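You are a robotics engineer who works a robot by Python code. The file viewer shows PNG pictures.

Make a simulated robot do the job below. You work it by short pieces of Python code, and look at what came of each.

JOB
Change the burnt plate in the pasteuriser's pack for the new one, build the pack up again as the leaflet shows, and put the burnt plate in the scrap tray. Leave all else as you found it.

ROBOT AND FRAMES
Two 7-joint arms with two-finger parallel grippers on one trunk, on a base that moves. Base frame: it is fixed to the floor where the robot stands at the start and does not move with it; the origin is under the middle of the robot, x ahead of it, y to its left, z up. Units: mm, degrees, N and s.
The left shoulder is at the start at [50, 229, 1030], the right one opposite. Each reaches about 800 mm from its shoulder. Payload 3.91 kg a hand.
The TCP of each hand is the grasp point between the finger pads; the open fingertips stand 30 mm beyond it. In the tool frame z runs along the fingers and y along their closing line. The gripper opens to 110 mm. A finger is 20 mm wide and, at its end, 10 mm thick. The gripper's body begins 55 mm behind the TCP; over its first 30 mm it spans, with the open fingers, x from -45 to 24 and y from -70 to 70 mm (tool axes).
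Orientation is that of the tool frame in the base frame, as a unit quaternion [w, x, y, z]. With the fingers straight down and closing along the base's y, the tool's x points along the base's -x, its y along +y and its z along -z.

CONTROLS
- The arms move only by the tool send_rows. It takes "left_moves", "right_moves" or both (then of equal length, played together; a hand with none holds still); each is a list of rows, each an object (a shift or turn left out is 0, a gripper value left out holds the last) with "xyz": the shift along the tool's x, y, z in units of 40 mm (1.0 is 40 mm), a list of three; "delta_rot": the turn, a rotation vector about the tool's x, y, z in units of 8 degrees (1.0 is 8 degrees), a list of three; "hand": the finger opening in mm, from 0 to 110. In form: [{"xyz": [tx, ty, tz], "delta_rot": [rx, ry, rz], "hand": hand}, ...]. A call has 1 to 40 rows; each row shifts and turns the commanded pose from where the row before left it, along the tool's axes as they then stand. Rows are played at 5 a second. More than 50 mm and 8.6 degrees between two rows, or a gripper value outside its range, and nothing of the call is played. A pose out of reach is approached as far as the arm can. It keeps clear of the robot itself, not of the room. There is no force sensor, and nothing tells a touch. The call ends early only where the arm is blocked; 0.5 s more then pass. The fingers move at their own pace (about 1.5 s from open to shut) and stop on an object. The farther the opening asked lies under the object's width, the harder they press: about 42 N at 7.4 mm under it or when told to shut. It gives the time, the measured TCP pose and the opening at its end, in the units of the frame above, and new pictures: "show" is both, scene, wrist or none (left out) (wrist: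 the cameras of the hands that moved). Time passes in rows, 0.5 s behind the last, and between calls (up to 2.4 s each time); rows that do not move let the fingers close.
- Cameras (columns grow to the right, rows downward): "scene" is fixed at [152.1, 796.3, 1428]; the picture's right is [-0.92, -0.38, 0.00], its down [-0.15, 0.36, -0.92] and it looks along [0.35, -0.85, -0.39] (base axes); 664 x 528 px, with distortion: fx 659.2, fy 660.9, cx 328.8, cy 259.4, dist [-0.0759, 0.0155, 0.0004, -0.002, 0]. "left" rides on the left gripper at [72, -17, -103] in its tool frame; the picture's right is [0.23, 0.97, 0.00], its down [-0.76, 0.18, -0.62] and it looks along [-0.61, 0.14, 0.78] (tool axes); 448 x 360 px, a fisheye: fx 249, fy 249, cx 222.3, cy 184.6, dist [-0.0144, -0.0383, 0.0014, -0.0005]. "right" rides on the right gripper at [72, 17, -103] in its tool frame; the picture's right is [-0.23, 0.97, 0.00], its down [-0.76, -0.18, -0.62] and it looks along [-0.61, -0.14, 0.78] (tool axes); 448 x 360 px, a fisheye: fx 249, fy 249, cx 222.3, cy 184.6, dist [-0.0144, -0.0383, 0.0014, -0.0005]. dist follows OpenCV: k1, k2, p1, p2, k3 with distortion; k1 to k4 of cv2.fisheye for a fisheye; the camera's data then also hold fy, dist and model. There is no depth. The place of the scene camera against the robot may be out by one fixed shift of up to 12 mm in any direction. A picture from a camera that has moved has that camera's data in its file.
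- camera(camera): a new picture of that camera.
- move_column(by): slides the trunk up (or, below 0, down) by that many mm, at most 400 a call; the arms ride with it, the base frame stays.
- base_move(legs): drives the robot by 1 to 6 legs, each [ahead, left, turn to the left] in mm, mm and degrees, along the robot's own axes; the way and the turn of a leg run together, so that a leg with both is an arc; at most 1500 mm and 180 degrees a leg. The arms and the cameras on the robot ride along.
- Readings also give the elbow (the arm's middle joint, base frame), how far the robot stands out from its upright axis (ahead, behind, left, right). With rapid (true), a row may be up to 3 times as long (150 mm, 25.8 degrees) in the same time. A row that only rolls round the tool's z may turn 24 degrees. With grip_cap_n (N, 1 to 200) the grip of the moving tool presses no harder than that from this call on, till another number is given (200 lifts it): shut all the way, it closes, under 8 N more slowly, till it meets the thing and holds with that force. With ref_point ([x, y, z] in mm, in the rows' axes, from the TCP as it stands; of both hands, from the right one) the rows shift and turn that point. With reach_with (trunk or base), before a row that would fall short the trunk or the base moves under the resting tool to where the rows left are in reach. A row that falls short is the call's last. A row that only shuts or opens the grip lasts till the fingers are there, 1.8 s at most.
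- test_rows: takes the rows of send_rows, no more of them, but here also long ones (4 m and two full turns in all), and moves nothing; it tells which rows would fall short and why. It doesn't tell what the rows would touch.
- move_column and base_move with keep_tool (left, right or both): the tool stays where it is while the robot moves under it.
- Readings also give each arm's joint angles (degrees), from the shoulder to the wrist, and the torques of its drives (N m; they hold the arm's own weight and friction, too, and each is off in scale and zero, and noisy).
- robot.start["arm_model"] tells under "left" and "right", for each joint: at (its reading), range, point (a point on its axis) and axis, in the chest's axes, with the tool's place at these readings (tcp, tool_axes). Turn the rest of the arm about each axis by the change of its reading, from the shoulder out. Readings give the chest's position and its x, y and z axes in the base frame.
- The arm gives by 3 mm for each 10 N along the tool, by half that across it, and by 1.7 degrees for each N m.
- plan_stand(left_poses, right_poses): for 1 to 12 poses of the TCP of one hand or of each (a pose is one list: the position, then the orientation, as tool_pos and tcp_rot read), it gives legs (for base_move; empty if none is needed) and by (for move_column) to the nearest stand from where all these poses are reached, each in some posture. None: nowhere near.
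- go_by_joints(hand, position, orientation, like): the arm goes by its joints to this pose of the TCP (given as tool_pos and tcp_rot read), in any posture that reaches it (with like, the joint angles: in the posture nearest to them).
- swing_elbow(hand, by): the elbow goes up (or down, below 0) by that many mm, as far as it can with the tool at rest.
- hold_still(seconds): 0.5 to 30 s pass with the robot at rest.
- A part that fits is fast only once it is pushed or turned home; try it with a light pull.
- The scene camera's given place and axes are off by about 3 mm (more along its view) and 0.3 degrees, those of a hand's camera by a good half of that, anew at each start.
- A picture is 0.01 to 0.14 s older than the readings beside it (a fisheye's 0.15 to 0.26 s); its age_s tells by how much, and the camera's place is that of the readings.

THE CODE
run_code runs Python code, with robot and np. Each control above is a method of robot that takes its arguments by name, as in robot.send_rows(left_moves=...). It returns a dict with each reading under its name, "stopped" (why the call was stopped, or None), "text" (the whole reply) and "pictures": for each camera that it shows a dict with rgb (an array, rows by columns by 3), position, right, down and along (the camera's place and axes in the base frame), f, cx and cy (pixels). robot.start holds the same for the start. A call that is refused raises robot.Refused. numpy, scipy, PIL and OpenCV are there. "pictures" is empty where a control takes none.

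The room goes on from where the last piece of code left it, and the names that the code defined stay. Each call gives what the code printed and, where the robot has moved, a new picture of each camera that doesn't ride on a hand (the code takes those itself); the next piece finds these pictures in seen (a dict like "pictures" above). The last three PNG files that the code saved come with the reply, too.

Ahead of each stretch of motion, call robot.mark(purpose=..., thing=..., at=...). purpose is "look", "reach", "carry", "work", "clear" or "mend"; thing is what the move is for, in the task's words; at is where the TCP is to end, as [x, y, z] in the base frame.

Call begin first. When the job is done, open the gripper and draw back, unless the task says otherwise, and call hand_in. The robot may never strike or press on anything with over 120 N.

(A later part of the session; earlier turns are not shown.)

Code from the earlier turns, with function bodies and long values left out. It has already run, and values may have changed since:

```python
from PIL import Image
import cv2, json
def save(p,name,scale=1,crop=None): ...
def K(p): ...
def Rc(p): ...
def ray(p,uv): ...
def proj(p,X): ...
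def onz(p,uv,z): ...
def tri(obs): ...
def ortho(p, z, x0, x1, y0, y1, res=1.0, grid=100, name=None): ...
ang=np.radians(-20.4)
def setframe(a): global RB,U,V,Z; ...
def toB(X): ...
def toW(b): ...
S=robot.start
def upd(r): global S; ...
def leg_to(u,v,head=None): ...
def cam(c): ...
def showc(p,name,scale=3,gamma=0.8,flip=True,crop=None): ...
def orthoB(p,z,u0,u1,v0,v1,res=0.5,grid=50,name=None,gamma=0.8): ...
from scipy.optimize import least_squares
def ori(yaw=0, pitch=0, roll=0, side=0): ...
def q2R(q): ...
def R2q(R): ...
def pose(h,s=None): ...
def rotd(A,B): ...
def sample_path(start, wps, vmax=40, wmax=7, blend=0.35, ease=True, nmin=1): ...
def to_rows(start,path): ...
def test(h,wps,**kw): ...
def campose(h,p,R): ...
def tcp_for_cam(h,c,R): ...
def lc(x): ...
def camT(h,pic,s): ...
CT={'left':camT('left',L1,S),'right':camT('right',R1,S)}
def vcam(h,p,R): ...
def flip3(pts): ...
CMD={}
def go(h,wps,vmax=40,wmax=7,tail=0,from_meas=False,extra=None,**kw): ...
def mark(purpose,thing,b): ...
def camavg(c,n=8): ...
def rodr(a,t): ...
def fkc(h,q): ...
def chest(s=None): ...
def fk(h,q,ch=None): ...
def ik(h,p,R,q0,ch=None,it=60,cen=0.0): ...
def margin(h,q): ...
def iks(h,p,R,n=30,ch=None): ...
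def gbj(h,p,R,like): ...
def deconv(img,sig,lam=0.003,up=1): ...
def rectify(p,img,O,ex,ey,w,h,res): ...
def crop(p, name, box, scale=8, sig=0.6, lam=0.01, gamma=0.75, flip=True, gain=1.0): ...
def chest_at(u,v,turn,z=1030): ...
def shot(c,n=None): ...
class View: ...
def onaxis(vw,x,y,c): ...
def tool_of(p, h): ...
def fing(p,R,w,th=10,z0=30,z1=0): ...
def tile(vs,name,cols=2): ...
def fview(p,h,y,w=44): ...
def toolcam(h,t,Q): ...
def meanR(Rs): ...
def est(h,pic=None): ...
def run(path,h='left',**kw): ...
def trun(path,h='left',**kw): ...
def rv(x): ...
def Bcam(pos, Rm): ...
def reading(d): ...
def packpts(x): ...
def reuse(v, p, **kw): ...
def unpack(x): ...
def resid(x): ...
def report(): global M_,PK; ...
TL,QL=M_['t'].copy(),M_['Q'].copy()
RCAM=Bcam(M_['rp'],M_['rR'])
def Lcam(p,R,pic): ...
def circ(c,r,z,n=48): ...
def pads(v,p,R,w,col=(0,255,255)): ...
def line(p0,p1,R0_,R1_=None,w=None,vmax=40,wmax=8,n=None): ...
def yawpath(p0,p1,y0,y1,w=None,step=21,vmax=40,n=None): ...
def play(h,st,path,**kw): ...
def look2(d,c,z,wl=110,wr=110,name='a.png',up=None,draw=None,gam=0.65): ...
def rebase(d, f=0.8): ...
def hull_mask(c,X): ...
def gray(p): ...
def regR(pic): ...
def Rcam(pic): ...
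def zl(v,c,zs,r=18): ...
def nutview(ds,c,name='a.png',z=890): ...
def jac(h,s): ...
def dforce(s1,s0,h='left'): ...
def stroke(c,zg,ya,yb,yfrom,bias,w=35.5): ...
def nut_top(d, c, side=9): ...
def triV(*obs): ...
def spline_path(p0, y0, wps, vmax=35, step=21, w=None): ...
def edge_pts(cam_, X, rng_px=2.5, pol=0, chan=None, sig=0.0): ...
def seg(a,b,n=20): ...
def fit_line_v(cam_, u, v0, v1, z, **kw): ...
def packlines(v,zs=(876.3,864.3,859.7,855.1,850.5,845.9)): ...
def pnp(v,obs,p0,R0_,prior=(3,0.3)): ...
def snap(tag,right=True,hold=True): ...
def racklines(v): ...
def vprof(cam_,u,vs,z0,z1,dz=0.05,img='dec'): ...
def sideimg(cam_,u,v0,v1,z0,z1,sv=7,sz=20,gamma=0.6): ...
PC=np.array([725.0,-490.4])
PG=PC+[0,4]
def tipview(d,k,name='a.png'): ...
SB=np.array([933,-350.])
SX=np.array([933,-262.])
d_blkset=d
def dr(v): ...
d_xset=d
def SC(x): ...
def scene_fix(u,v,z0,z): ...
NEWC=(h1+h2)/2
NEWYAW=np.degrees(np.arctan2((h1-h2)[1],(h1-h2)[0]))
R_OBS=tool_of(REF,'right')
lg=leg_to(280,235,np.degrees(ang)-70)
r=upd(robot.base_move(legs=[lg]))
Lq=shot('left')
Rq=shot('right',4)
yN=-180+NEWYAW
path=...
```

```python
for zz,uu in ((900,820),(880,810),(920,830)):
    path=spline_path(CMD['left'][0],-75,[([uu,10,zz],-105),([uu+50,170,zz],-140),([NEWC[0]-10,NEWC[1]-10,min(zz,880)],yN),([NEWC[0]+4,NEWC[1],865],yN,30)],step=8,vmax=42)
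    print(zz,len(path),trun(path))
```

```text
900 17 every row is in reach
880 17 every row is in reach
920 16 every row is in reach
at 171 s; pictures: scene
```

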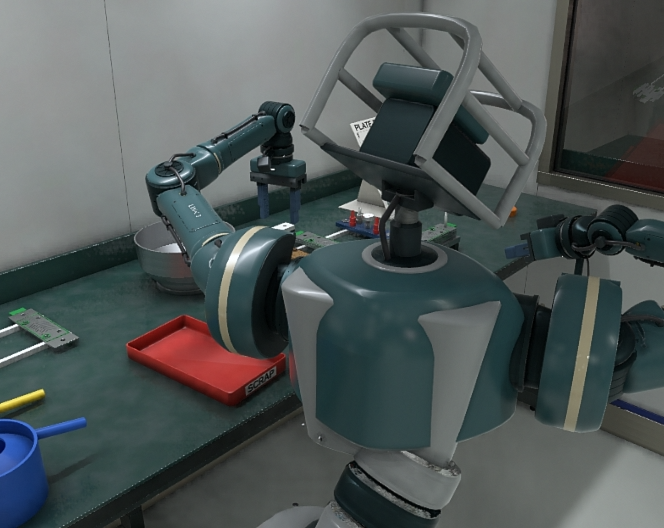

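```python
Lc=Lcam(*CMD['left'],Lq)
rim=toB(onz(Lc,flip3([(295,620),(260,780),(200,900),(80,975),(170,458),(50,495),(260,510)]),910))
f=least_squares(lambda x:np.hypot(*(rim[:,:2]-x[:2]).T)-x[2],[1030,20,120]);BOWL=f.x;print(BOWL,f.fun)
path=spline_path(CMD['left'][0],-75,[([820,10,910],-105),([875,175,905],-140),([NEWC[0]-10,NEWC[1]-10,880],yN),([NEWC[0]+4,NEWC[1],862],yN,30)],step=8,vmax=42)
cl=min(np.hypot(*(p[:2]-BOWL[:2]))-BOWL[2] for p,_,_ in path);print('clear',cl,trun(path))
if cl>65:
    run(path);print(S['left_joint angles'],toB(S['left_elbow']))
    d=snap('above new',right=False);d_new0=d
    a=View(d['Lc'],[NEWC[0]+30,NEWC[1],796],130,up=(-1,0,0),size=(900,1200));pads(a,*d['rd'],d['w']).save('a.png')
```

```text
[1045.65   -0.44  109.44] [ 1.23 -0.54  0.64 -0.57 -0.65  0.63 -0.74]
clear 107.27175650018705 every row is in reach
left rows 16 t 174.4 at [1065.33  351.38  860.1 ] err [-0.89  0.46 -1.9 ] rot [0.15 0.21 0.3 ] grip 64.0 j7 -158.3
[97.6, 105.1, -89.5, 54.6, 83.8, -95.1, -158.3] [ 776.95  427.96 1025.9 ]
above new read-cmd [-0.71 -0.85 -0.78] [-0.02  0.13  0.07] w 64.0 tq [1.08, -2.55, 4.37, 0.47, -0.01, 0.04, 0.04]
at 175 s; pictures: scene, a.png
```

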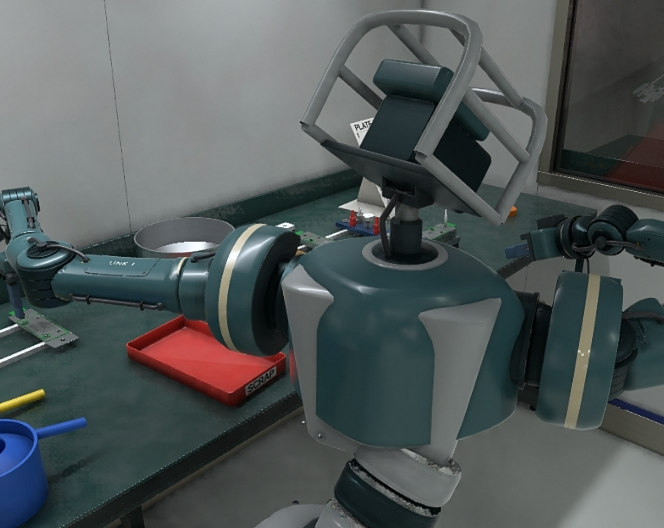

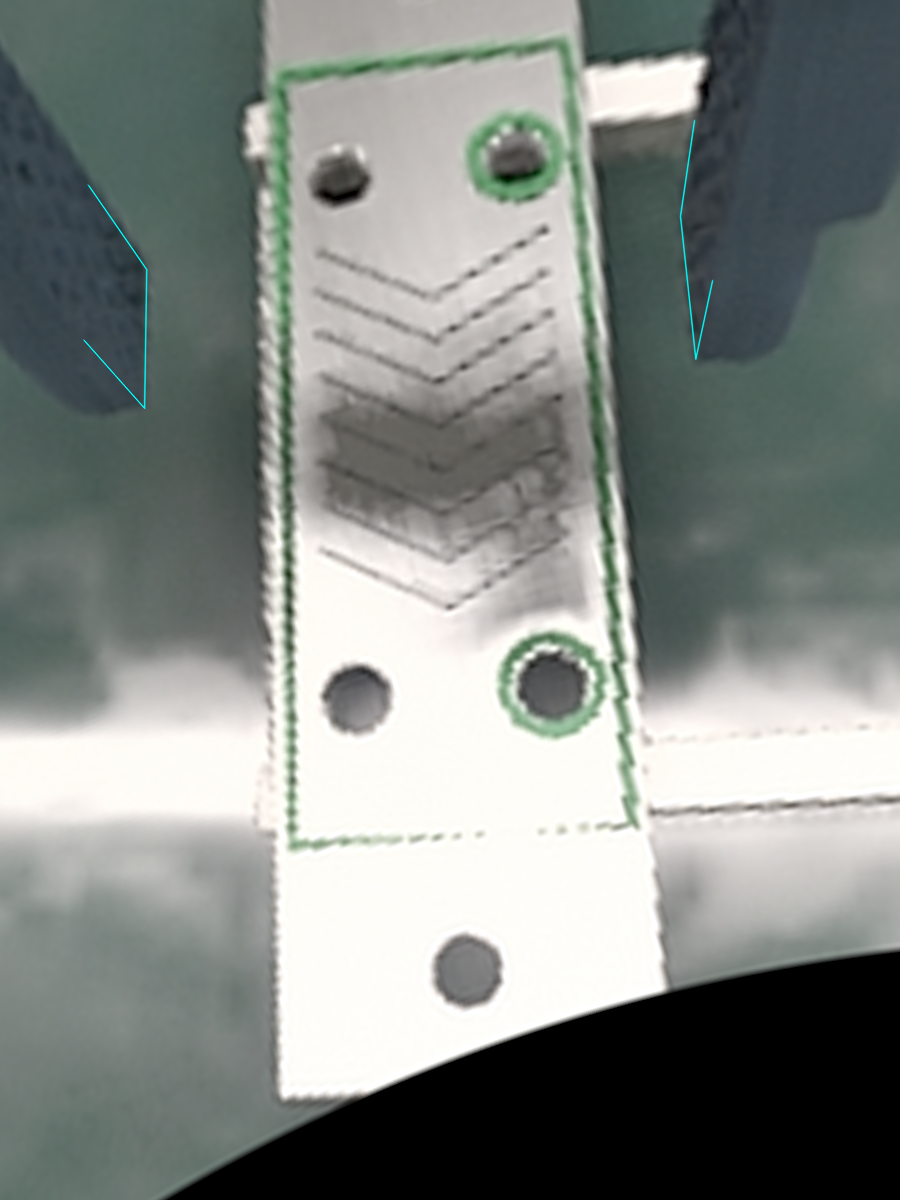

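```python
def fitplate(v,obs,c0,yaw0,z0,zprior=3,show=True):
    # plate axes: a along length (toward the camera-side end), b across; obs: ((a,b),(px,py))
    def X(x,ab):
        t=np.radians(x[3]);return np.array([x[0]+ab[0]*np.cos(t)-ab[1]*np.sin(t),x[1]+ab[0]*np.sin(t)+ab[1]*np.cos(t),x[2]])
    f=least_squares(lambda x:np.r_[np.concatenate([proj(v.p,toW(X(x,ab)))-v.uv(*q) for ab,q in obs])/0.3,(x[2]-z0)/zprior],[c0[0],c0[1],z0,yaw0])
    if show: print('plate',f.x,'res',f.fun[:-1]*0.3)
    return f.x
xn=fitplate(a,[((-42.5,-14),(340,175)),((-42.5,14),(515,156)),((42.5,-14),(357,699)),((42.5,14),(552,684)),((80,0),(467,970))],NEWC,3,796)
print(d['rd'][0])
# same fit on the burnt plate as it lay on the first rack
vv=View(d_xset['Lc'],[900,SX[1],800],200,up=(1,0,0),size=(750,750))
xb=fitplate(vv,[((-42.5,-14),(338,142)),((-42.5,14),(424,133)),((42.5,-14),(327,397)),((42.5,14),(430,393)),((80,0),(377,543))],[937,-262],180,796);print(d_xset['rd'][0])
```

```text
plate [1063.26  349.3   795.77    2.84] res [-0.07  0.1   0.05  0.06  0.15  0.04  0.06 -0.4  -0.2   0.26]
[1065.52  350.08  861.22]
plate [ 937.7  -262.77  796.24  179.45] res [ 0.27  0.58 -0.07 -0.09 -0.27 -0.02  0.19 -0.82 -0.12  0.54]
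[ 932.67 -262.69  822.88]
at 175 s; pictures: none, as the robot has not moved
```

```python
rebase(d,0.9)
yN=-180+xn[3];t=np.radians(xn[3])
Pn=np.array([xn[0]+4*np.cos(t),xn[1]+4*np.sin(t),822.4])
run(line(CMD['left'][0],Pn,CMD['left'][1],ori(yN),vmax=16))
d=snap('at new',right=False)
def inhand_view(d,name='a.png',z=26.7,w=120):
    p,R=d['rd'];a=View(d['Lc'],p+R@np.array([30,0,z]),w,up=-R[:,0],size=(900,1200));pads(a,p,R,d['w']);a.save(name);return a
a=inhand_view(d)
```

```text
left rows 4 t 175.9 at [1066.93  349.95  821.7 ] err [-0.32  0.45 -0.7 ] rot [-0.1   0.13  0.05] grip 64.0 j7 -158.4
at new read-cmd [ 0.25 -0.3   0.22] [-0.08  0.2   0.23] w 64.0 tq [1.13, -3.54, 4.08, 0.27, -0.05, 0.09, -0.04]
at 176 s; pictures: scene, a.png
```

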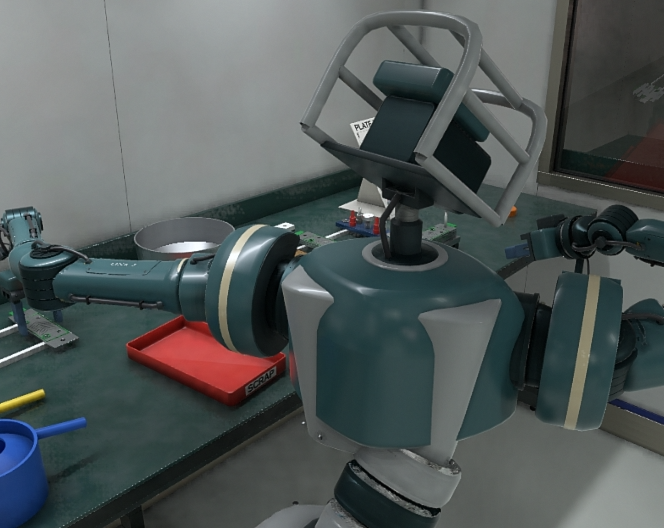

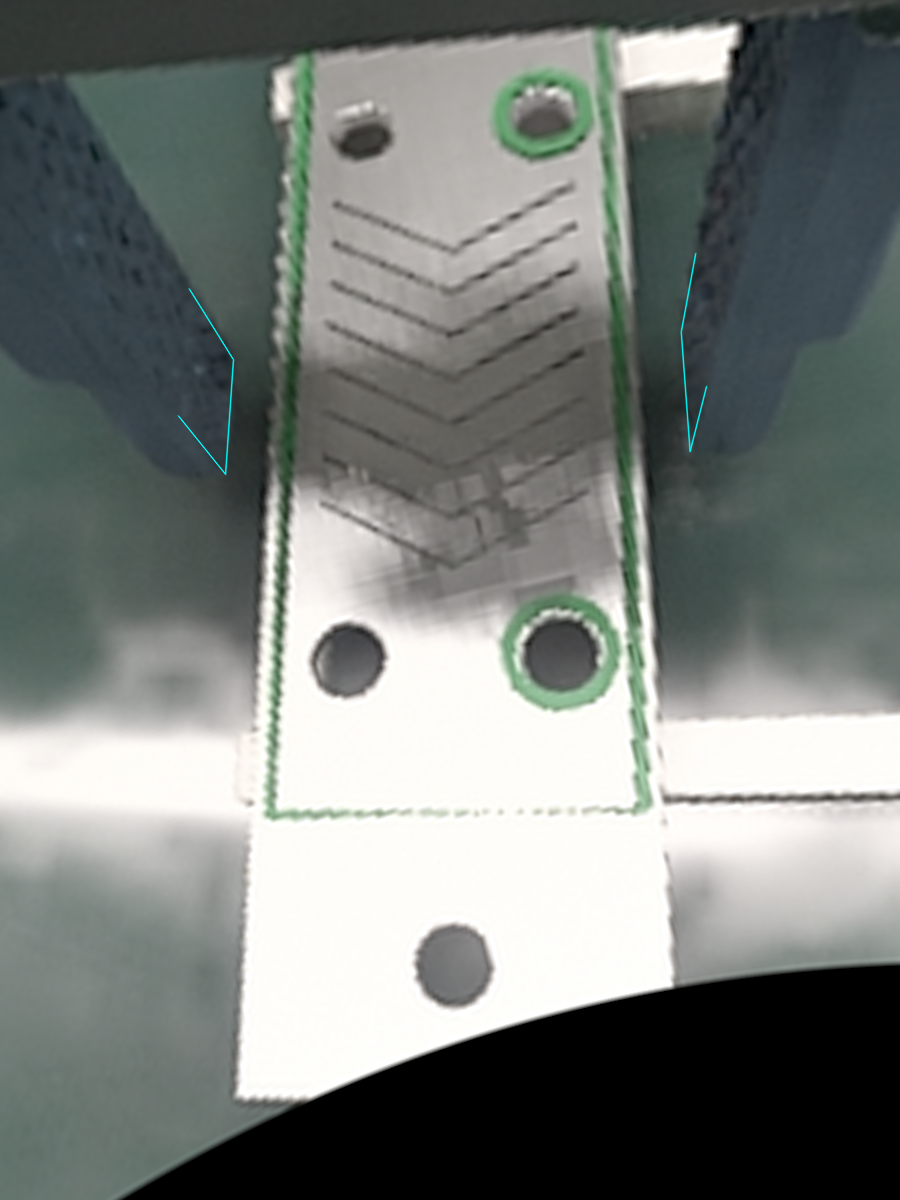

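```python
x2_=fitplate(a,[((-42.5,-14),(361,131)),((-42.5,14),(543,114)),((42.5,-14),(348,659)),((42.5,14),(561,652)),((80,0),(454,965))],xn,3,796)
print('depth',d['rd'][0][2]-x2_[2],'burnt had',d_xset['rd'][0][2]-xb[2])
dep=d['rd'][0][2]-x2_[2]
Pn2=Pn+[0,0,np.clip(26.3-dep,-1.5,1.0) if abs(26.3-dep)>0.6 else 0]
run(([(Pn2,ori(yN),None)] if Pn2[2]!=Pn[2] else [])+[(Pn2,ori(yN),0)])
mark('carry','new plate',[*PG,876])
run(line(Pn2,Pn2+[0,0,25],ori(yN),n=3))
d=snap('new lifted',right=False);d_newup=d
a=inhand_view(d)
```

```text
plate [1063.09  349.32  796.52    2.75] res [-0.29  0.29  0.19  0.23  0.14 -0.39  0.16 -0.52 -0.24  0.58]
depth 26.103065257519233 burnt had 26.639543956188504
left rows 1 t 177.4 at [1067.19  349.83  822.1 ] err [-0.07  0.33 -0.3 ] rot [ 0.32 -0.17  0.16] grip 51.1 j7 -158.5
left rows 3 t 178.4 at [1067.94  349.26  846.9 ] err [ 0.68 -0.24 -0.5 ] rot [ 0.32 -0.17  0.16] grip 51.1 j7 -158.5
new lifted read-cmd [ 1.17 -0.72 -0.07] [ 0.33 -0.15  0.1 ] w 51.1 tq [1.4, -3.91, 4.14, 0.51, -0.11, 0.11, 0.0]
at 179 s; pictures: scene, a.png
```

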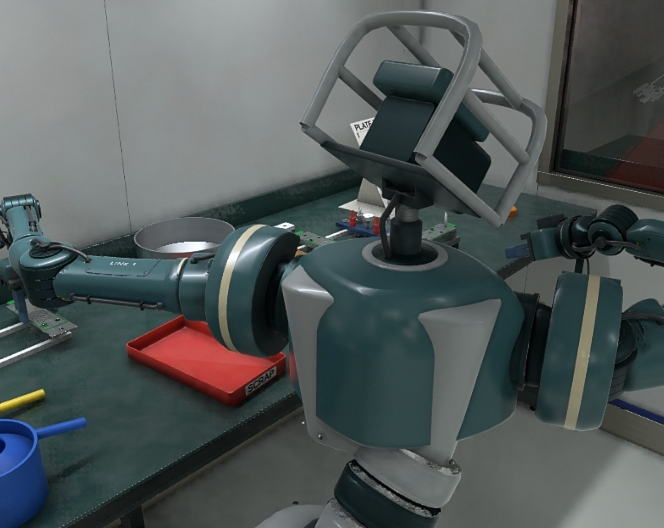

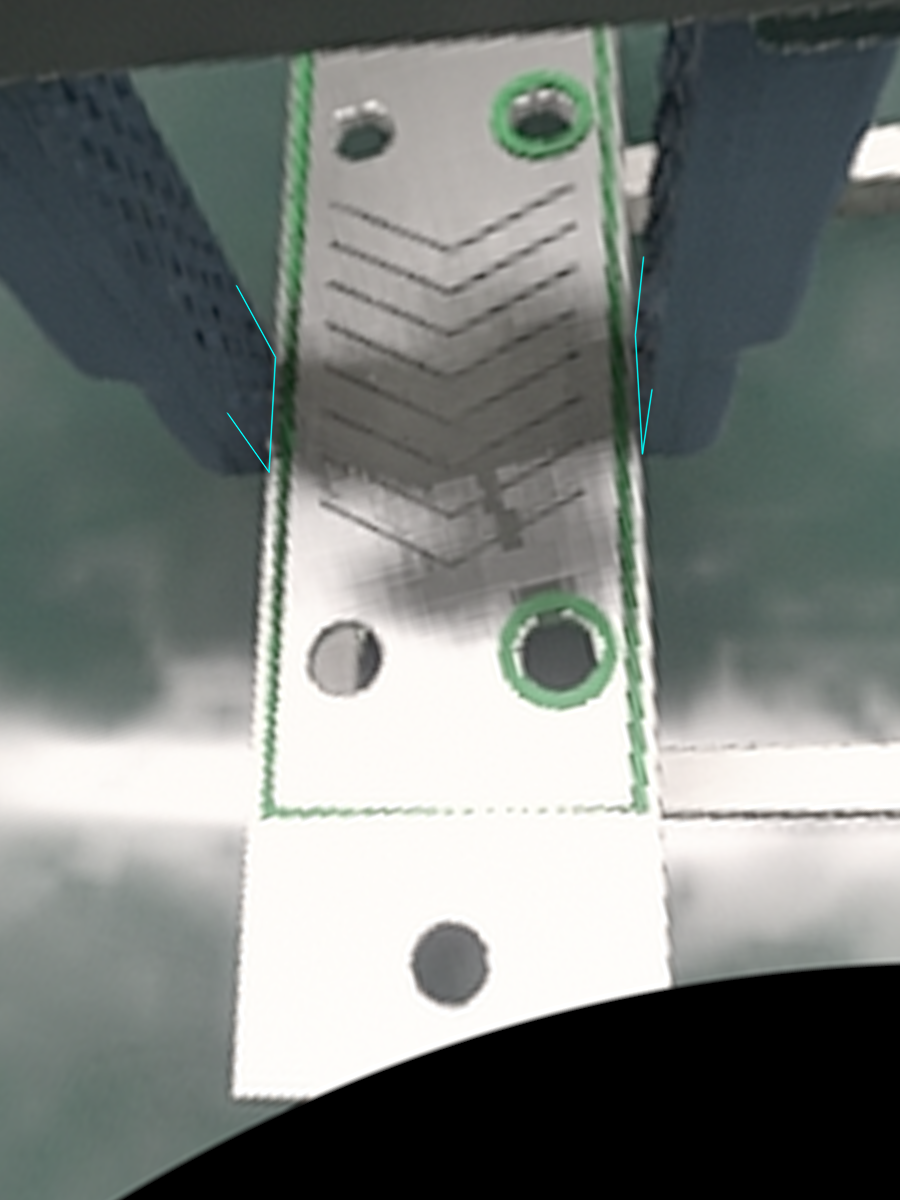

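```python
def inhand(d,obs,v,z0=26.5):
    # plate pose in the tool frame: centre (x,y,z), yaw about z, pitch about y
    c=toolcam('left',TL,QL)
    def T(x): return x[:3],rv([0,x[4],x[3]])
    def f(x):
        t,R=T(x);return np.r_[np.concatenate([proj(c,t+R@np.array([ab[0],-ab[1],ab[2] if len(ab)>2 else 0]))-v.uv(*q) for ab,q in obs])/0.3,(x[2]-z0)/1.0,x[4]/0.3]
    r=least_squares(f,[-4,0,z0,0,0]);print('inhand',r.x,'res',r.fun[:-2]*0.3);return T(r.x)
IH=inhand(d,[((-42.5,-14),(362,131)),((-42.5,14),(541,114)),((42.5,-14),(345,658)),((42.5,14),(557,651)),((80,0),(451,963))],a)
path=spline_path(CMD['left'][0],yN,[([1020,320,880],yN+3,30),([850,200,905],-165),([750,20,935],-153),([671,-124,962],-145)],step=8,vmax=42)
print(len(path),trun(path))
```

```text
inhand [-4.66 -0.11 26.06 -0.05  0.31] res [ 0.1   0.24  0.04 -0.05  0.08 -0.14 -0.23 -0.44  0.02  0.47]
18 every row is in reach
at 179 s; pictures: scene
```

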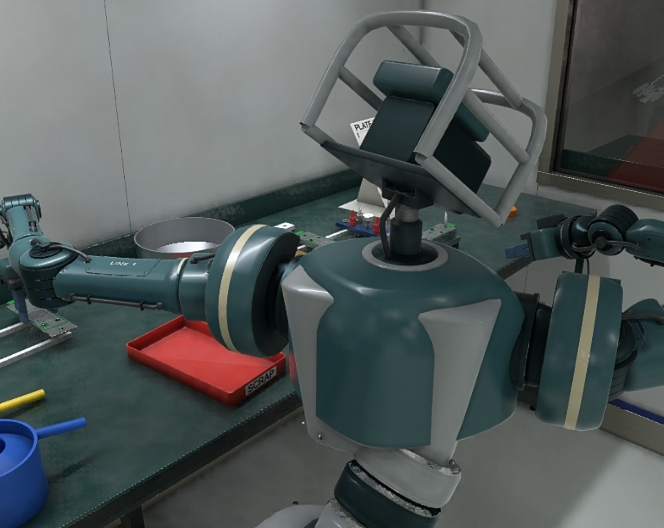

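```python
run(path);print(S['left_joint angles'],toB(S['left_elbow']))
if not S['stopped'] and abs(S['left_joint angles'][0]-100)<35:
    lg=[round(v,1) for v in leg_to(320,-467,np.degrees(ang)-15)];print(lg)
    r=upd(robot.base_move(legs=[lg]));print(r['text']);CMD.clear()
    upd(robot.hold_still(seconds=0.5))
    Lq=shot('left');Rq=shot('right')
    showc(Lq,'l.png');showc(Rq,'r.png',gamma=0.6)
    print(pose('left')[0],pose('right')[0])
```

```text
left rows 18 t 182.9 at [ 672.09 -124.33  962.  ] err [ 1.09 -0.33  0.  ] rot [ 0.01 -0.11 -0.22] grip 51.1 j7 -26.7
[99.5, 48.6, -81.5, 95.3, 98.0, -104.8, -26.7] [ 788.59  140.49 1073.9 ]
[526.3, -506.3, 55.2]
time: 187.7
left_tool_pos: [666.1, -625.0, 962.7]
left_tcp_rot: [-0.001, 0.821, 0.571, -0.001]
left_grip_width: 51.1
left_joint angles: [99.5, 48.5, -81.4, 95.2, 98.0, -104.9, -26.8]
left_joint torques: [15.89, -1.04, 5.69, -0.61, 0.0, 0.04, 0.01]
left_elbow: [618.4, -341.3, 1072.8]
right_tool_pos: [430.7, -878.2, 998.7]
right_tcp_rot: [0.498, -0.114, 0.851, 0.122]
right_grip_width: 0.0
right_joint angles: [117.0, 64.0, -108.0, 130.4, -91.6, 26.9, -157.3]
right_joint torques: [9.04, -2.66, 5.77, -1.02, -0.06, -0.88, 0.0]
right_elbow: [0.0, -1069.6, 1098.2]
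trunk travel left (down, up): [-253.0, 250.0]
robot x, y, heading: [134.2, -552.8, -35.3]
stands out: [535.0, 295.0, 514.0, 563.0]
chest position: [138.5, -550.5, 1032.9]
chest axes: [[0.8151, -0.5794, -0.0006], [0.5794, 0.8151, 0.0003], [0.0003, -0.0005, 1.0]]
cut short: leg 1
[ 842.53 -352.85  962.1 ] [ 709.62 -673.06  998.5 ]
at 188 s; pictures: scene, l.png, r.png
```

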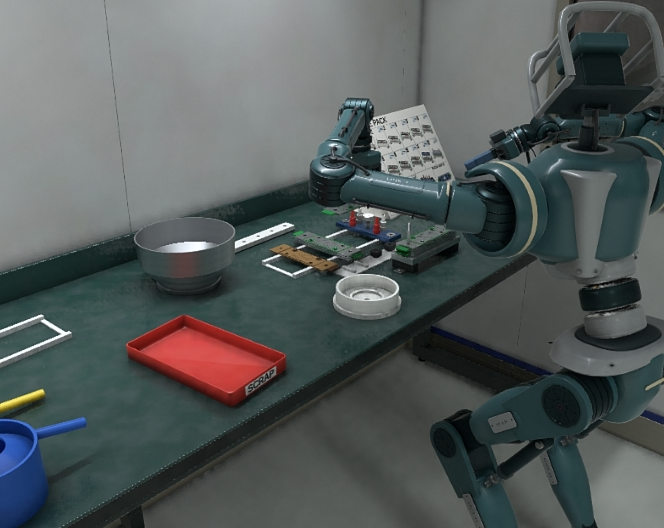

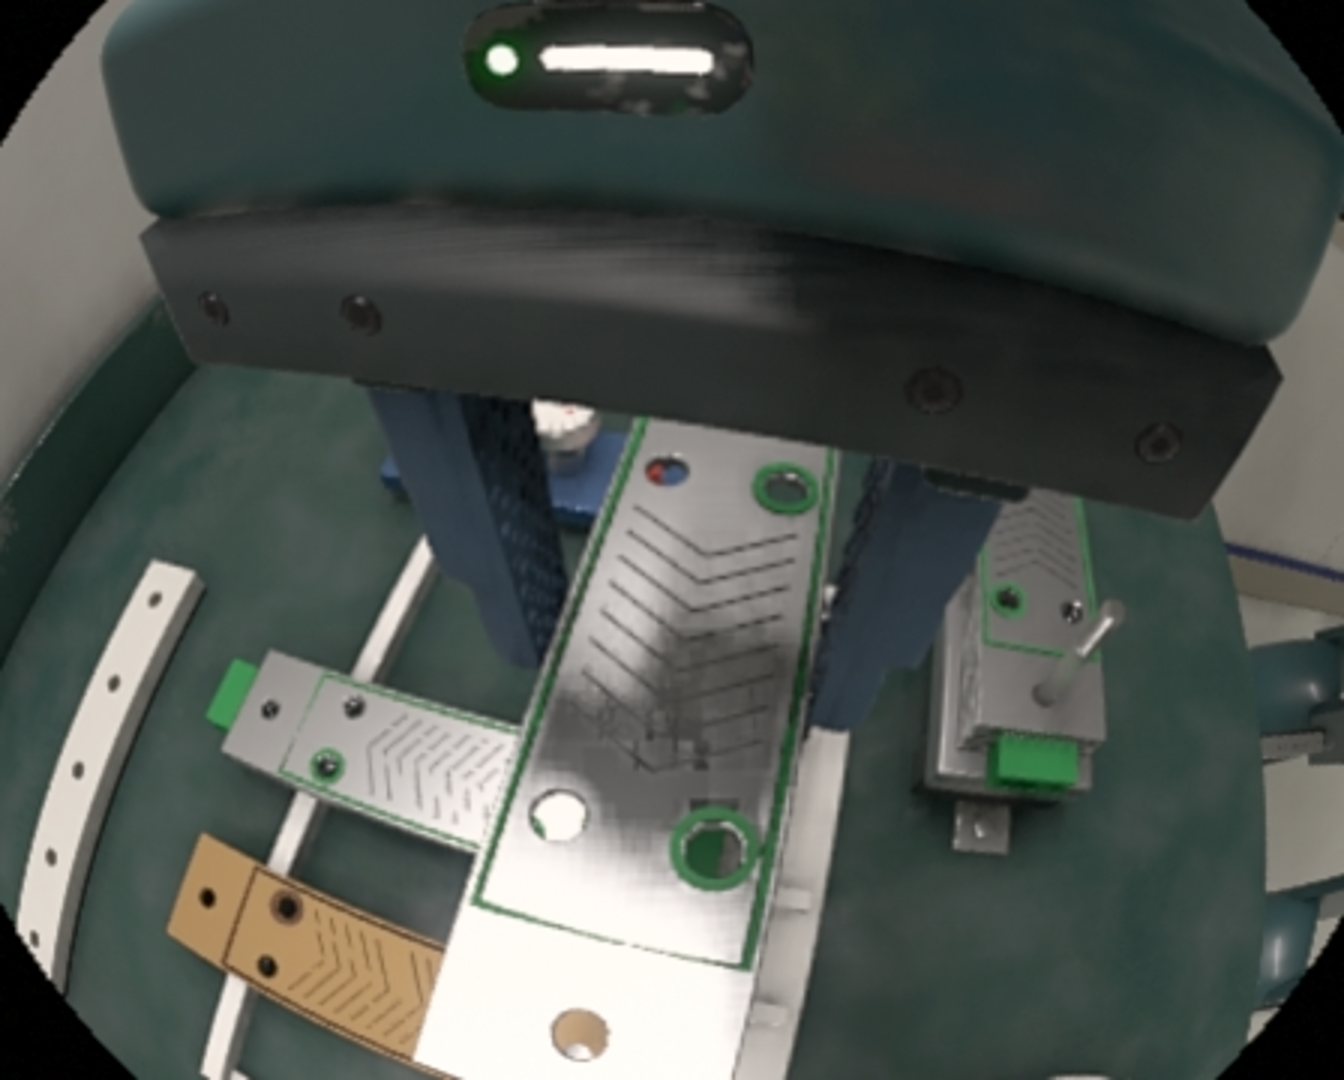

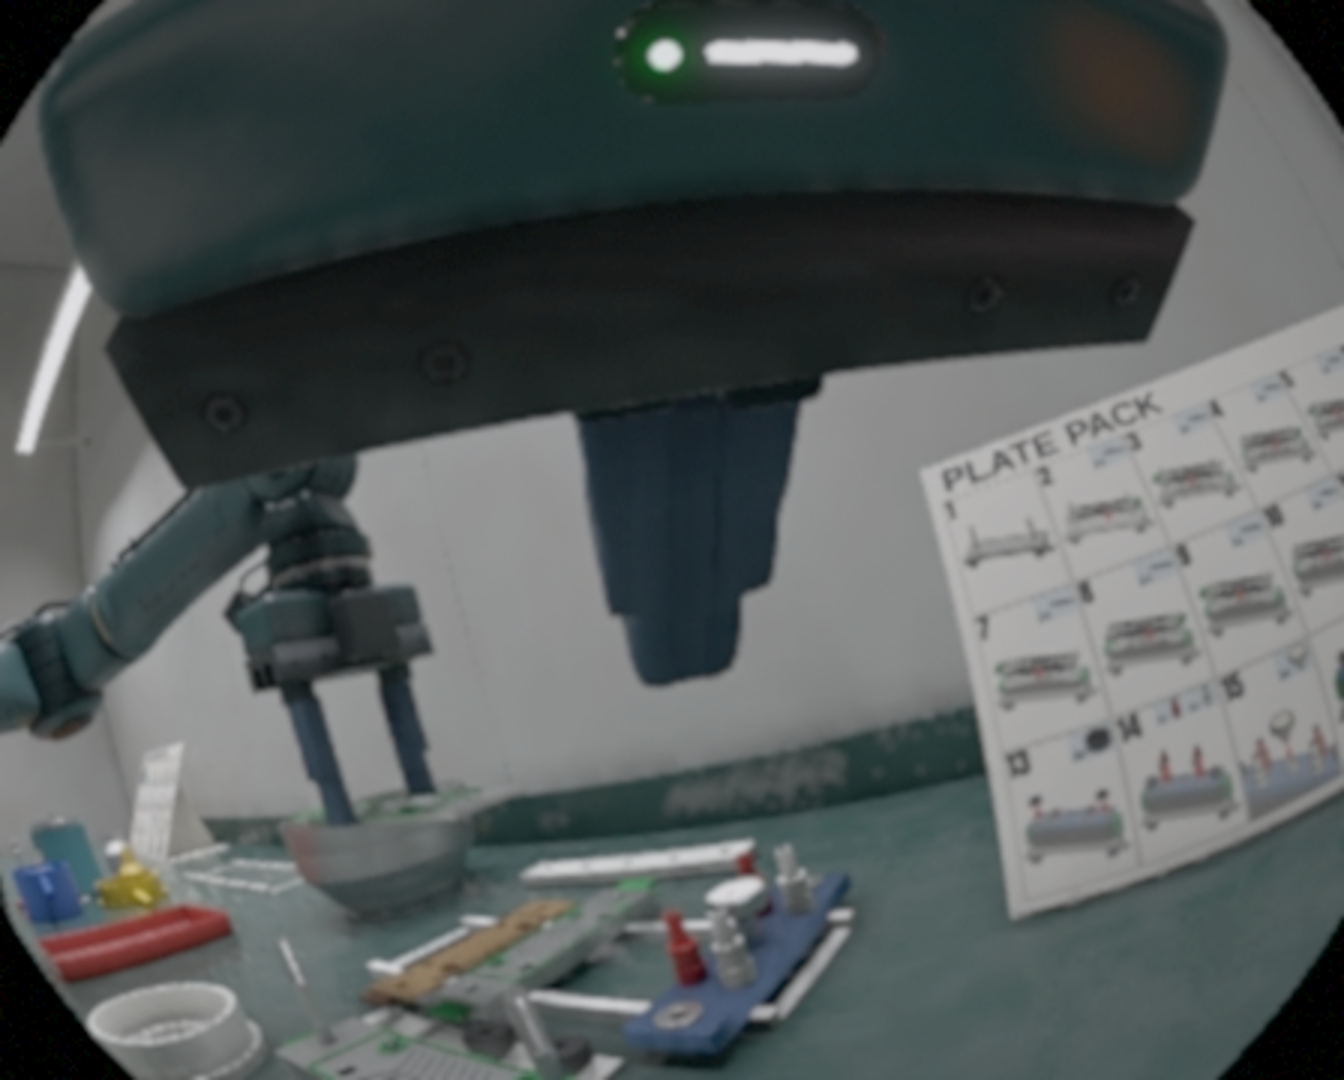

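```python
CORR=[np.eye(3),np.zeros(3)]
def pose(h,s=None):
    s=s or S
    return CORR[0]@toB(s[h+'_tool_pos'])+CORR[1],CORR[0]@RB.T@q2R(s[h+'_tcp_rot'])
def tool_of(p,h):
    t,Q=CT[h];Rw=Rc(p)@Q.T;return CORR[0]@toB(p['position']-Rw@t)+CORR[1],CORR[0]@RB.T@Rw
pq,Rq_=est('left',Lq);Lc=Lcam(pq,Rq_,Lq)
y1=View(Lc,[725,-430,845],130,up=(0,-1,0),size=(750,900))
y2=View(Lc,[985,-305,800],190,up=(1,0,0),size=(750,900))
vv=View(d_blkset['Lc'],[900,SB[1],800],200,up=(1,0,0),size=(750,750))
xk=fitplate(vv,[((-42.5,-14),(330,112)),((-42.5,14),(424,106)),((42.5,-14),(318,385)),((42.5,14),(429,384)),((80,0),(371,544))],[937,-350],180,806);print(d_blkset['rd'][0])
def platepts(x,abs_):
    t=np.radians(x[3]);return [np.array([x[0]+a_*np.cos(t)-b_*np.sin(t),x[1]+a_*np.sin(t)+b_*np.cos(t),x[2]]) for a_,b_ in abs_]
x5=np.array([*PC,844.2,90])
K1=platepts(x5,[(42.5,-14),(42.5,14),(80,0)])+[np.array([PC[0],PC[1]+80,900.5])]
K2=platepts(xb,[(-42.5,-14),(-42.5,14),(-80,0)])+platepts(xk,[(-42.5,-14),(-42.5,14),(-80,0)])
y1.dots(K1);y2.dots(K2);tile([y1,y2],'a.png');print(y1.px(K1),y2.px(K2))
```

```text
plate [ 937.9  -350.78  806.8   179.31] res [-0.11 -0.19 -0.07  0.59  0.06 -0.64  0.05 -0.11  0.01  0.51]
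[ 933.31 -350.53  823.66]
[[301.14 347.72]
 [442.62 384.75]
 [372.97 552.49]
 [542.16 385.33]] [[152.02 464.67]
 [263.91 469.96]
 [219.25 345.58]
 [506.72 456.71]
 [617.64 462.35]
 [552.94 337.16]]
at 188 s; pictures: a.png
```

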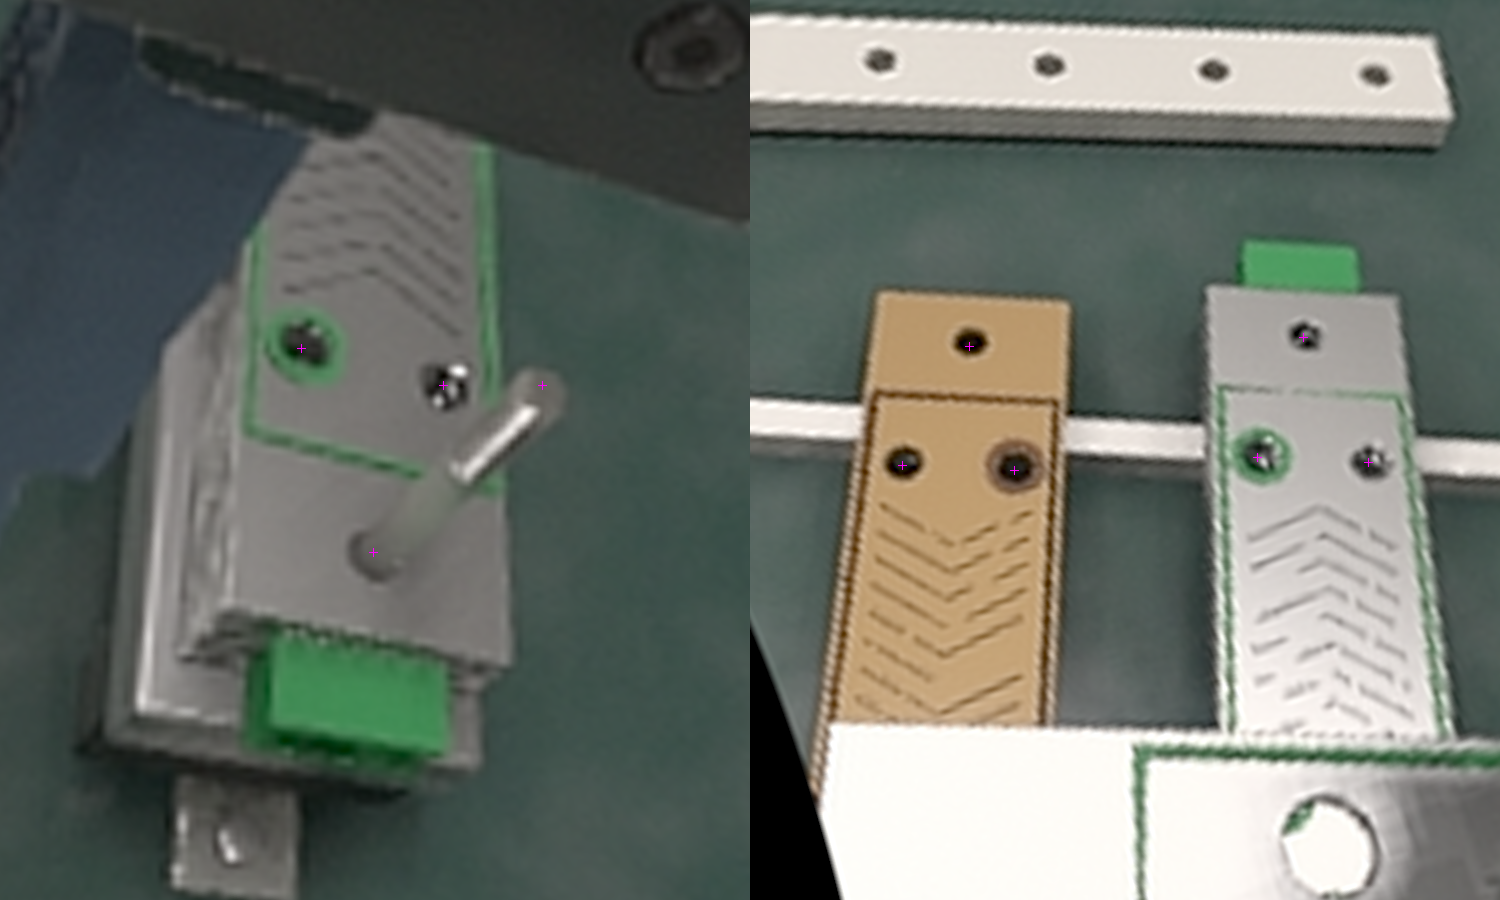

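```python
CMD['left']=(pq,Rq_)
stR=est('right',Rq)
Ph=np.array([PC[0]+0.1,PC[1]+4.6,936.])
mark('carry','new plate',[Ph[0],Ph[1],875])
pathL=spline_path(pq,-90,[([*Ph[:2],955],-90,35),(Ph,-90,10)],step=8)
pathR=line(stR[0],R_OBS[0],stR[1],R_OBS[1],n=len(pathL))
rowsL=to_rows(CMD['left'],pathL);rowsR=to_rows(stR,pathR)
print(len(rowsL),robot.test_rows(left_moves=rowsL,right_moves=rowsR)['text'])
r=upd(robot.send_rows(left_moves=rowsL,right_moves=rowsR));CMD['left']=pathL[-1][:2]
MSK=hull_mask(RCAM,[[u,v,z] for u in (694,756) for v in (-400,-602) for z in (800,832)]);MSK[:3]=0
d=snap('new above rods');d_n1=d
print(d['Rc']['shift'],d['Rc']['cc'],tool_of(d['R'],'right')[0]-R_OBS[0],rotd(R_OBS[1],tool_of(d['R'],'right')[1]))
def alignview(d,IH,name='a.png',thick=4,zc=None):
    p,R=d['rd'];t,Q=IH
    def W(a_,b_,z_=0): return p+R@(t+Q@np.array([a_,-b_,z_]))
    a=View(d['Lc'],W(55,0),80,up=-R[:,0],size=(750,1000))
    b=View(d['Rc'],[PC[0]-5,-545,zc or p[2]-35],95,size=(750,1000),gamma=0.6)
    for v in (a,b):
        v.line(circ([PC[0],PC[1]+80],2.6,900.5),(255,0,255));v.line(circ([PC[0],PC[1]-80],2.6,900.5),(255,0,255))
        for s in (80,-80): v.line([W(s+4.7*np.cos(k),4.7*np.sin(k)) for k in np.linspace(0,6.283,30)],(255,255,0))
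    b.line([W(-95.5,-26,thick),W(-95.5,26,thick),W(95.5,26,thick)],(0,255,255))
    print('holes',W(80,0),W(-80,0))
    tile([a,b],name);return a,b
a,b=alignview(d,IH)
```

```text
9 every row is in reach
new above rods read-cmd [0.39 0.26 0.02] [-0.01 -0.18 -0.08] w 51.1 tq [15.51, 0.38, 5.49, -1.13, -0.02, 0.05, -0.02]
[0.42 0.4 ] 0.6846599243586133 [-1.47 -0.34  1.04] [-0.01  0.08 -0.05]
holes [ 725.21 -410.28  910.17] [ 725.56 -570.28  909.79]
at 191 s; pictures: scene, a.png
```

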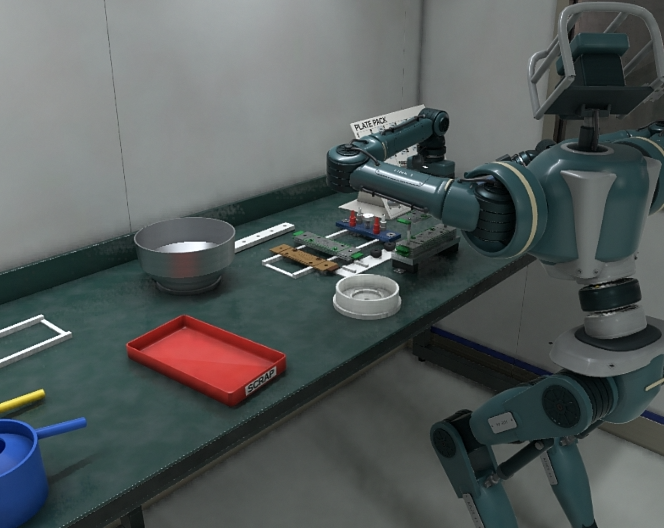

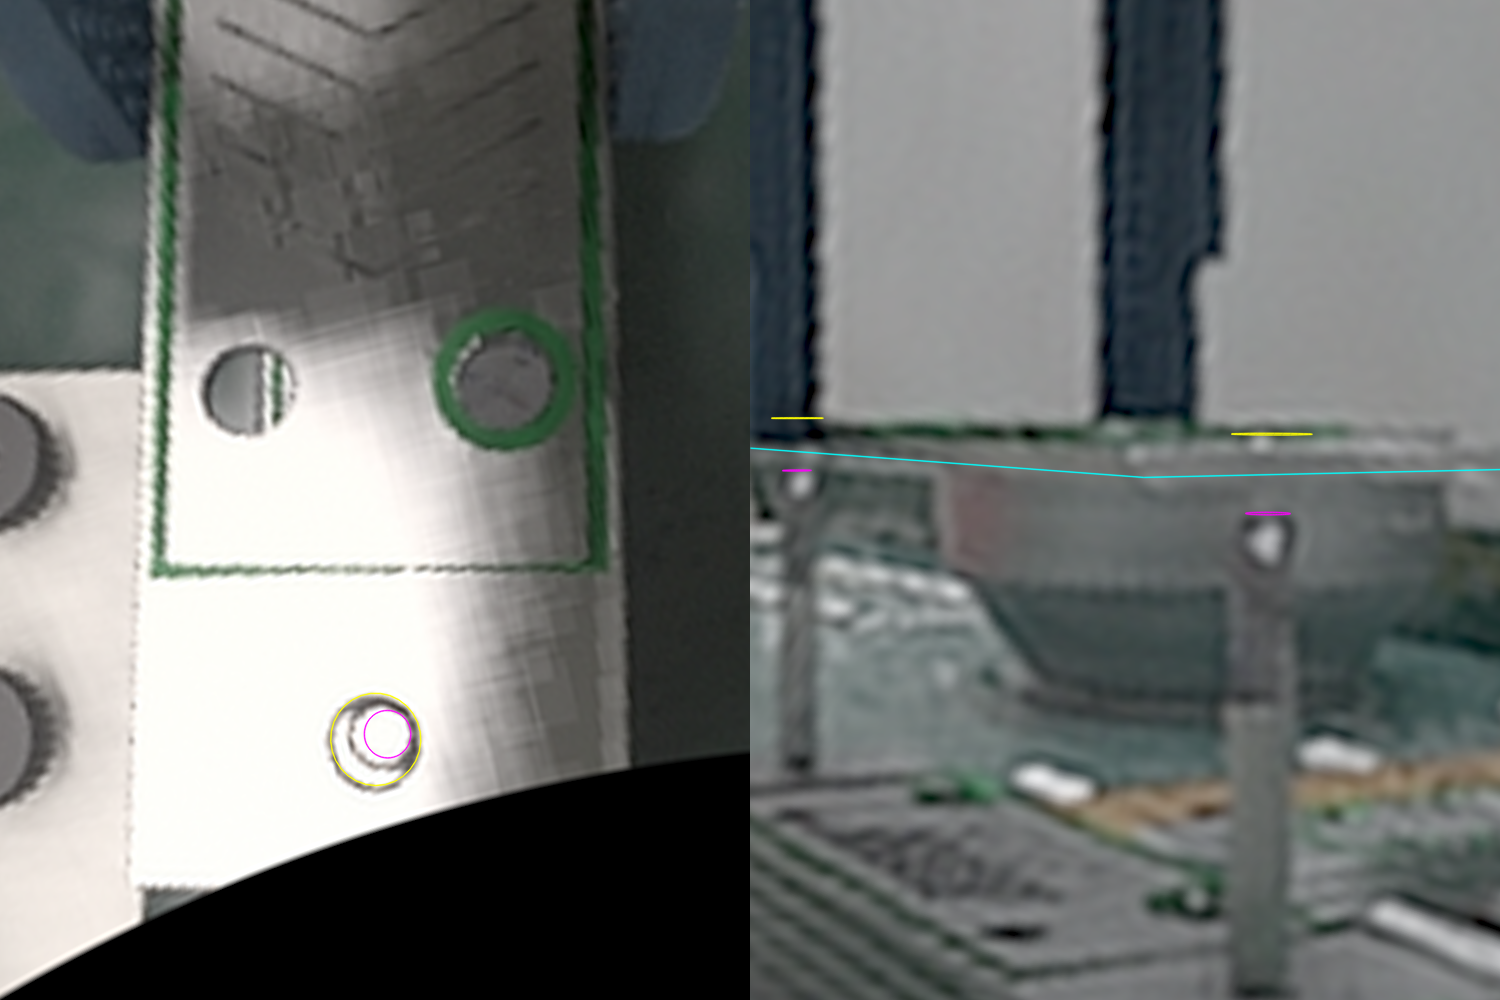

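```python
def endimg(cam_,v,u0,u1,z0,z1,su=14,sz=10,gamma=0.6,us=()):
    U_=np.arange(u0,u1,1/su);zs=np.arange(z1,z0,-1/sz);Zz,Uu=np.meshgrid(zs,U_,indexing='ij')
    uv=proj(cam_,toW(np.c_[Uu.ravel(),np.full(Zz.size,v),Zz.ravel()])).reshape(Zz.shape+(2,)).astype(np.float32)
    im=cv2.remap(cam_['dec'],uv[...,0],uv[...,1],cv2.INTER_CUBIC);im=np.clip(255*(np.clip(im*1.3,0,255)/255)**gamma,0,255).astype(np.uint8)
    for z in range(int(z0)+1,int(z1)):
        r_=int((z1-z)*sz)
        if z%5==0: cv2.line(im,(0,r_),(20,r_),(255,255,0));cv2.putText(im,str(z),(22,r_+4),0,0.5,(255,255,0))
    for u in us: im[::5,int((u-u0)*su)]=(255,0,255)
    return im
Image.fromarray(endimg(d['Rc'],-585.8,675,775,815,925,us=(699,751))).save('a.png')
```

```text
at 191 s; pictures: a.png
```

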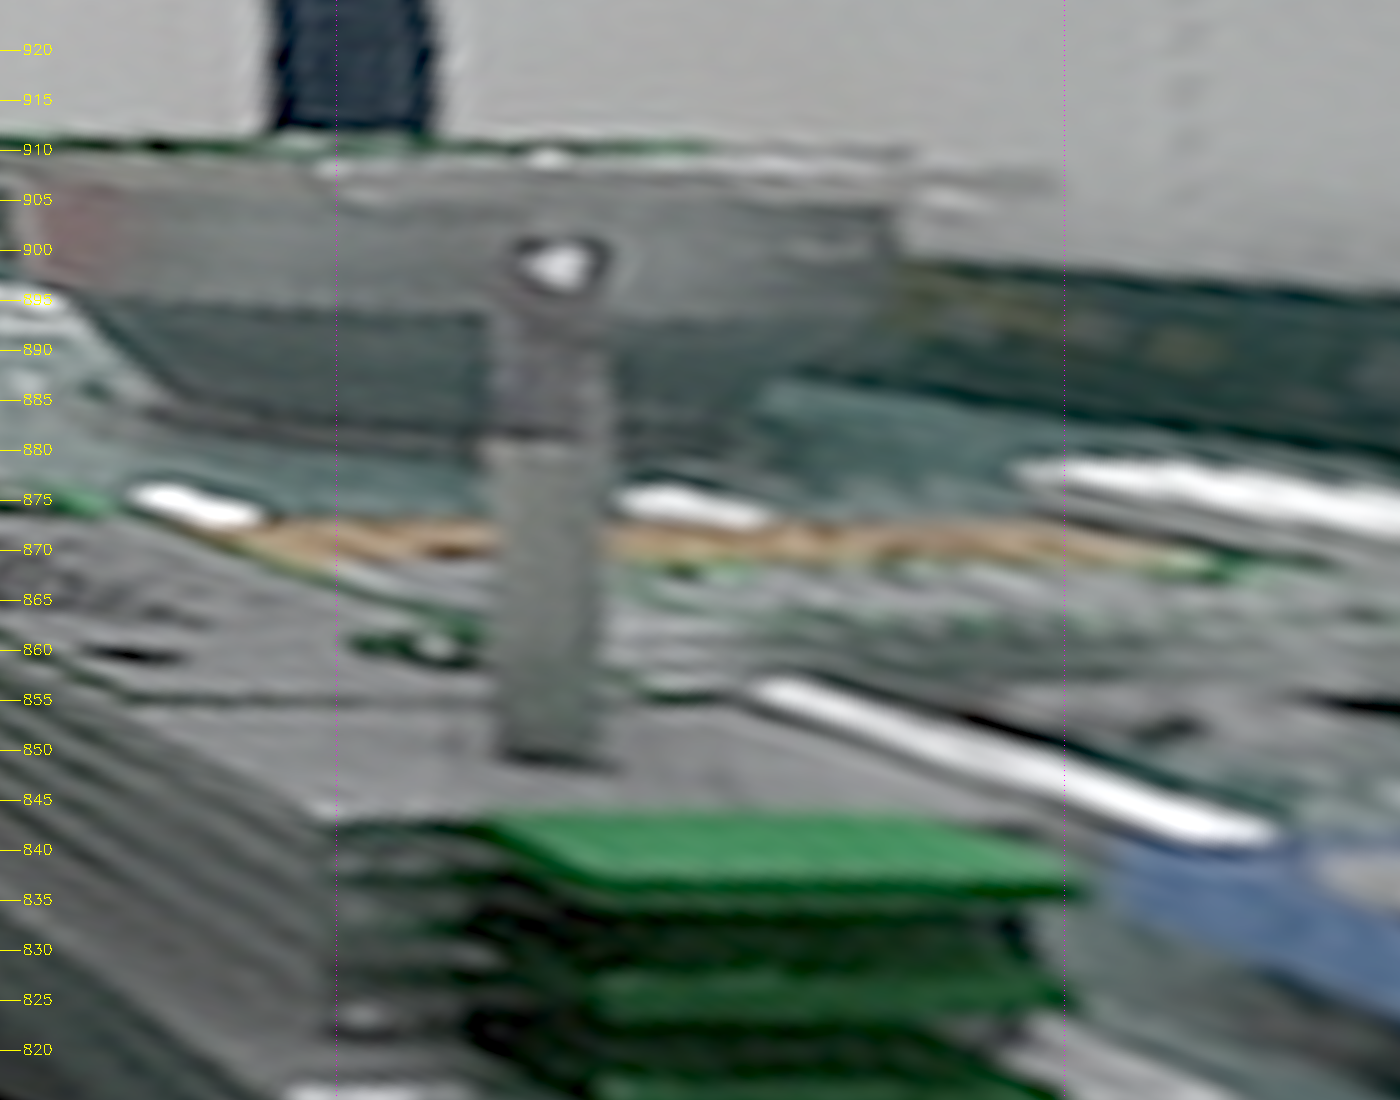

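```python
yP=-90.2;c=Ph[:2]+[-0.2,0]
s0=S
run(line(Ph,[*c,924],ori(-90),ori(yP),n=4));print('force',dforce(S,s0))
d=snap('new on tips')
a,b=alignview(d,IH)
```

```text
left rows 4 t 192.0 at [ 723.53 -485.55  924.  ] err [-1.37  0.25  0.  ] rot [ 0.07 -0.09 -0.24] grip 51.1 j7 4.7
force [-0.11 -0.01 -0.53]
new on tips read-cmd [-0.04 -0.1  -0.19] [ 0.02 -0.17 -0.26] w 51.1 tq [15.63, 0.14, 5.38, -1.17, -0.08, 0.04, -0.03]
holes [ 724.59 -410.64  897.96] [ 724.9  -570.64  897.57]
at 193 s; pictures: scene, a.png
```

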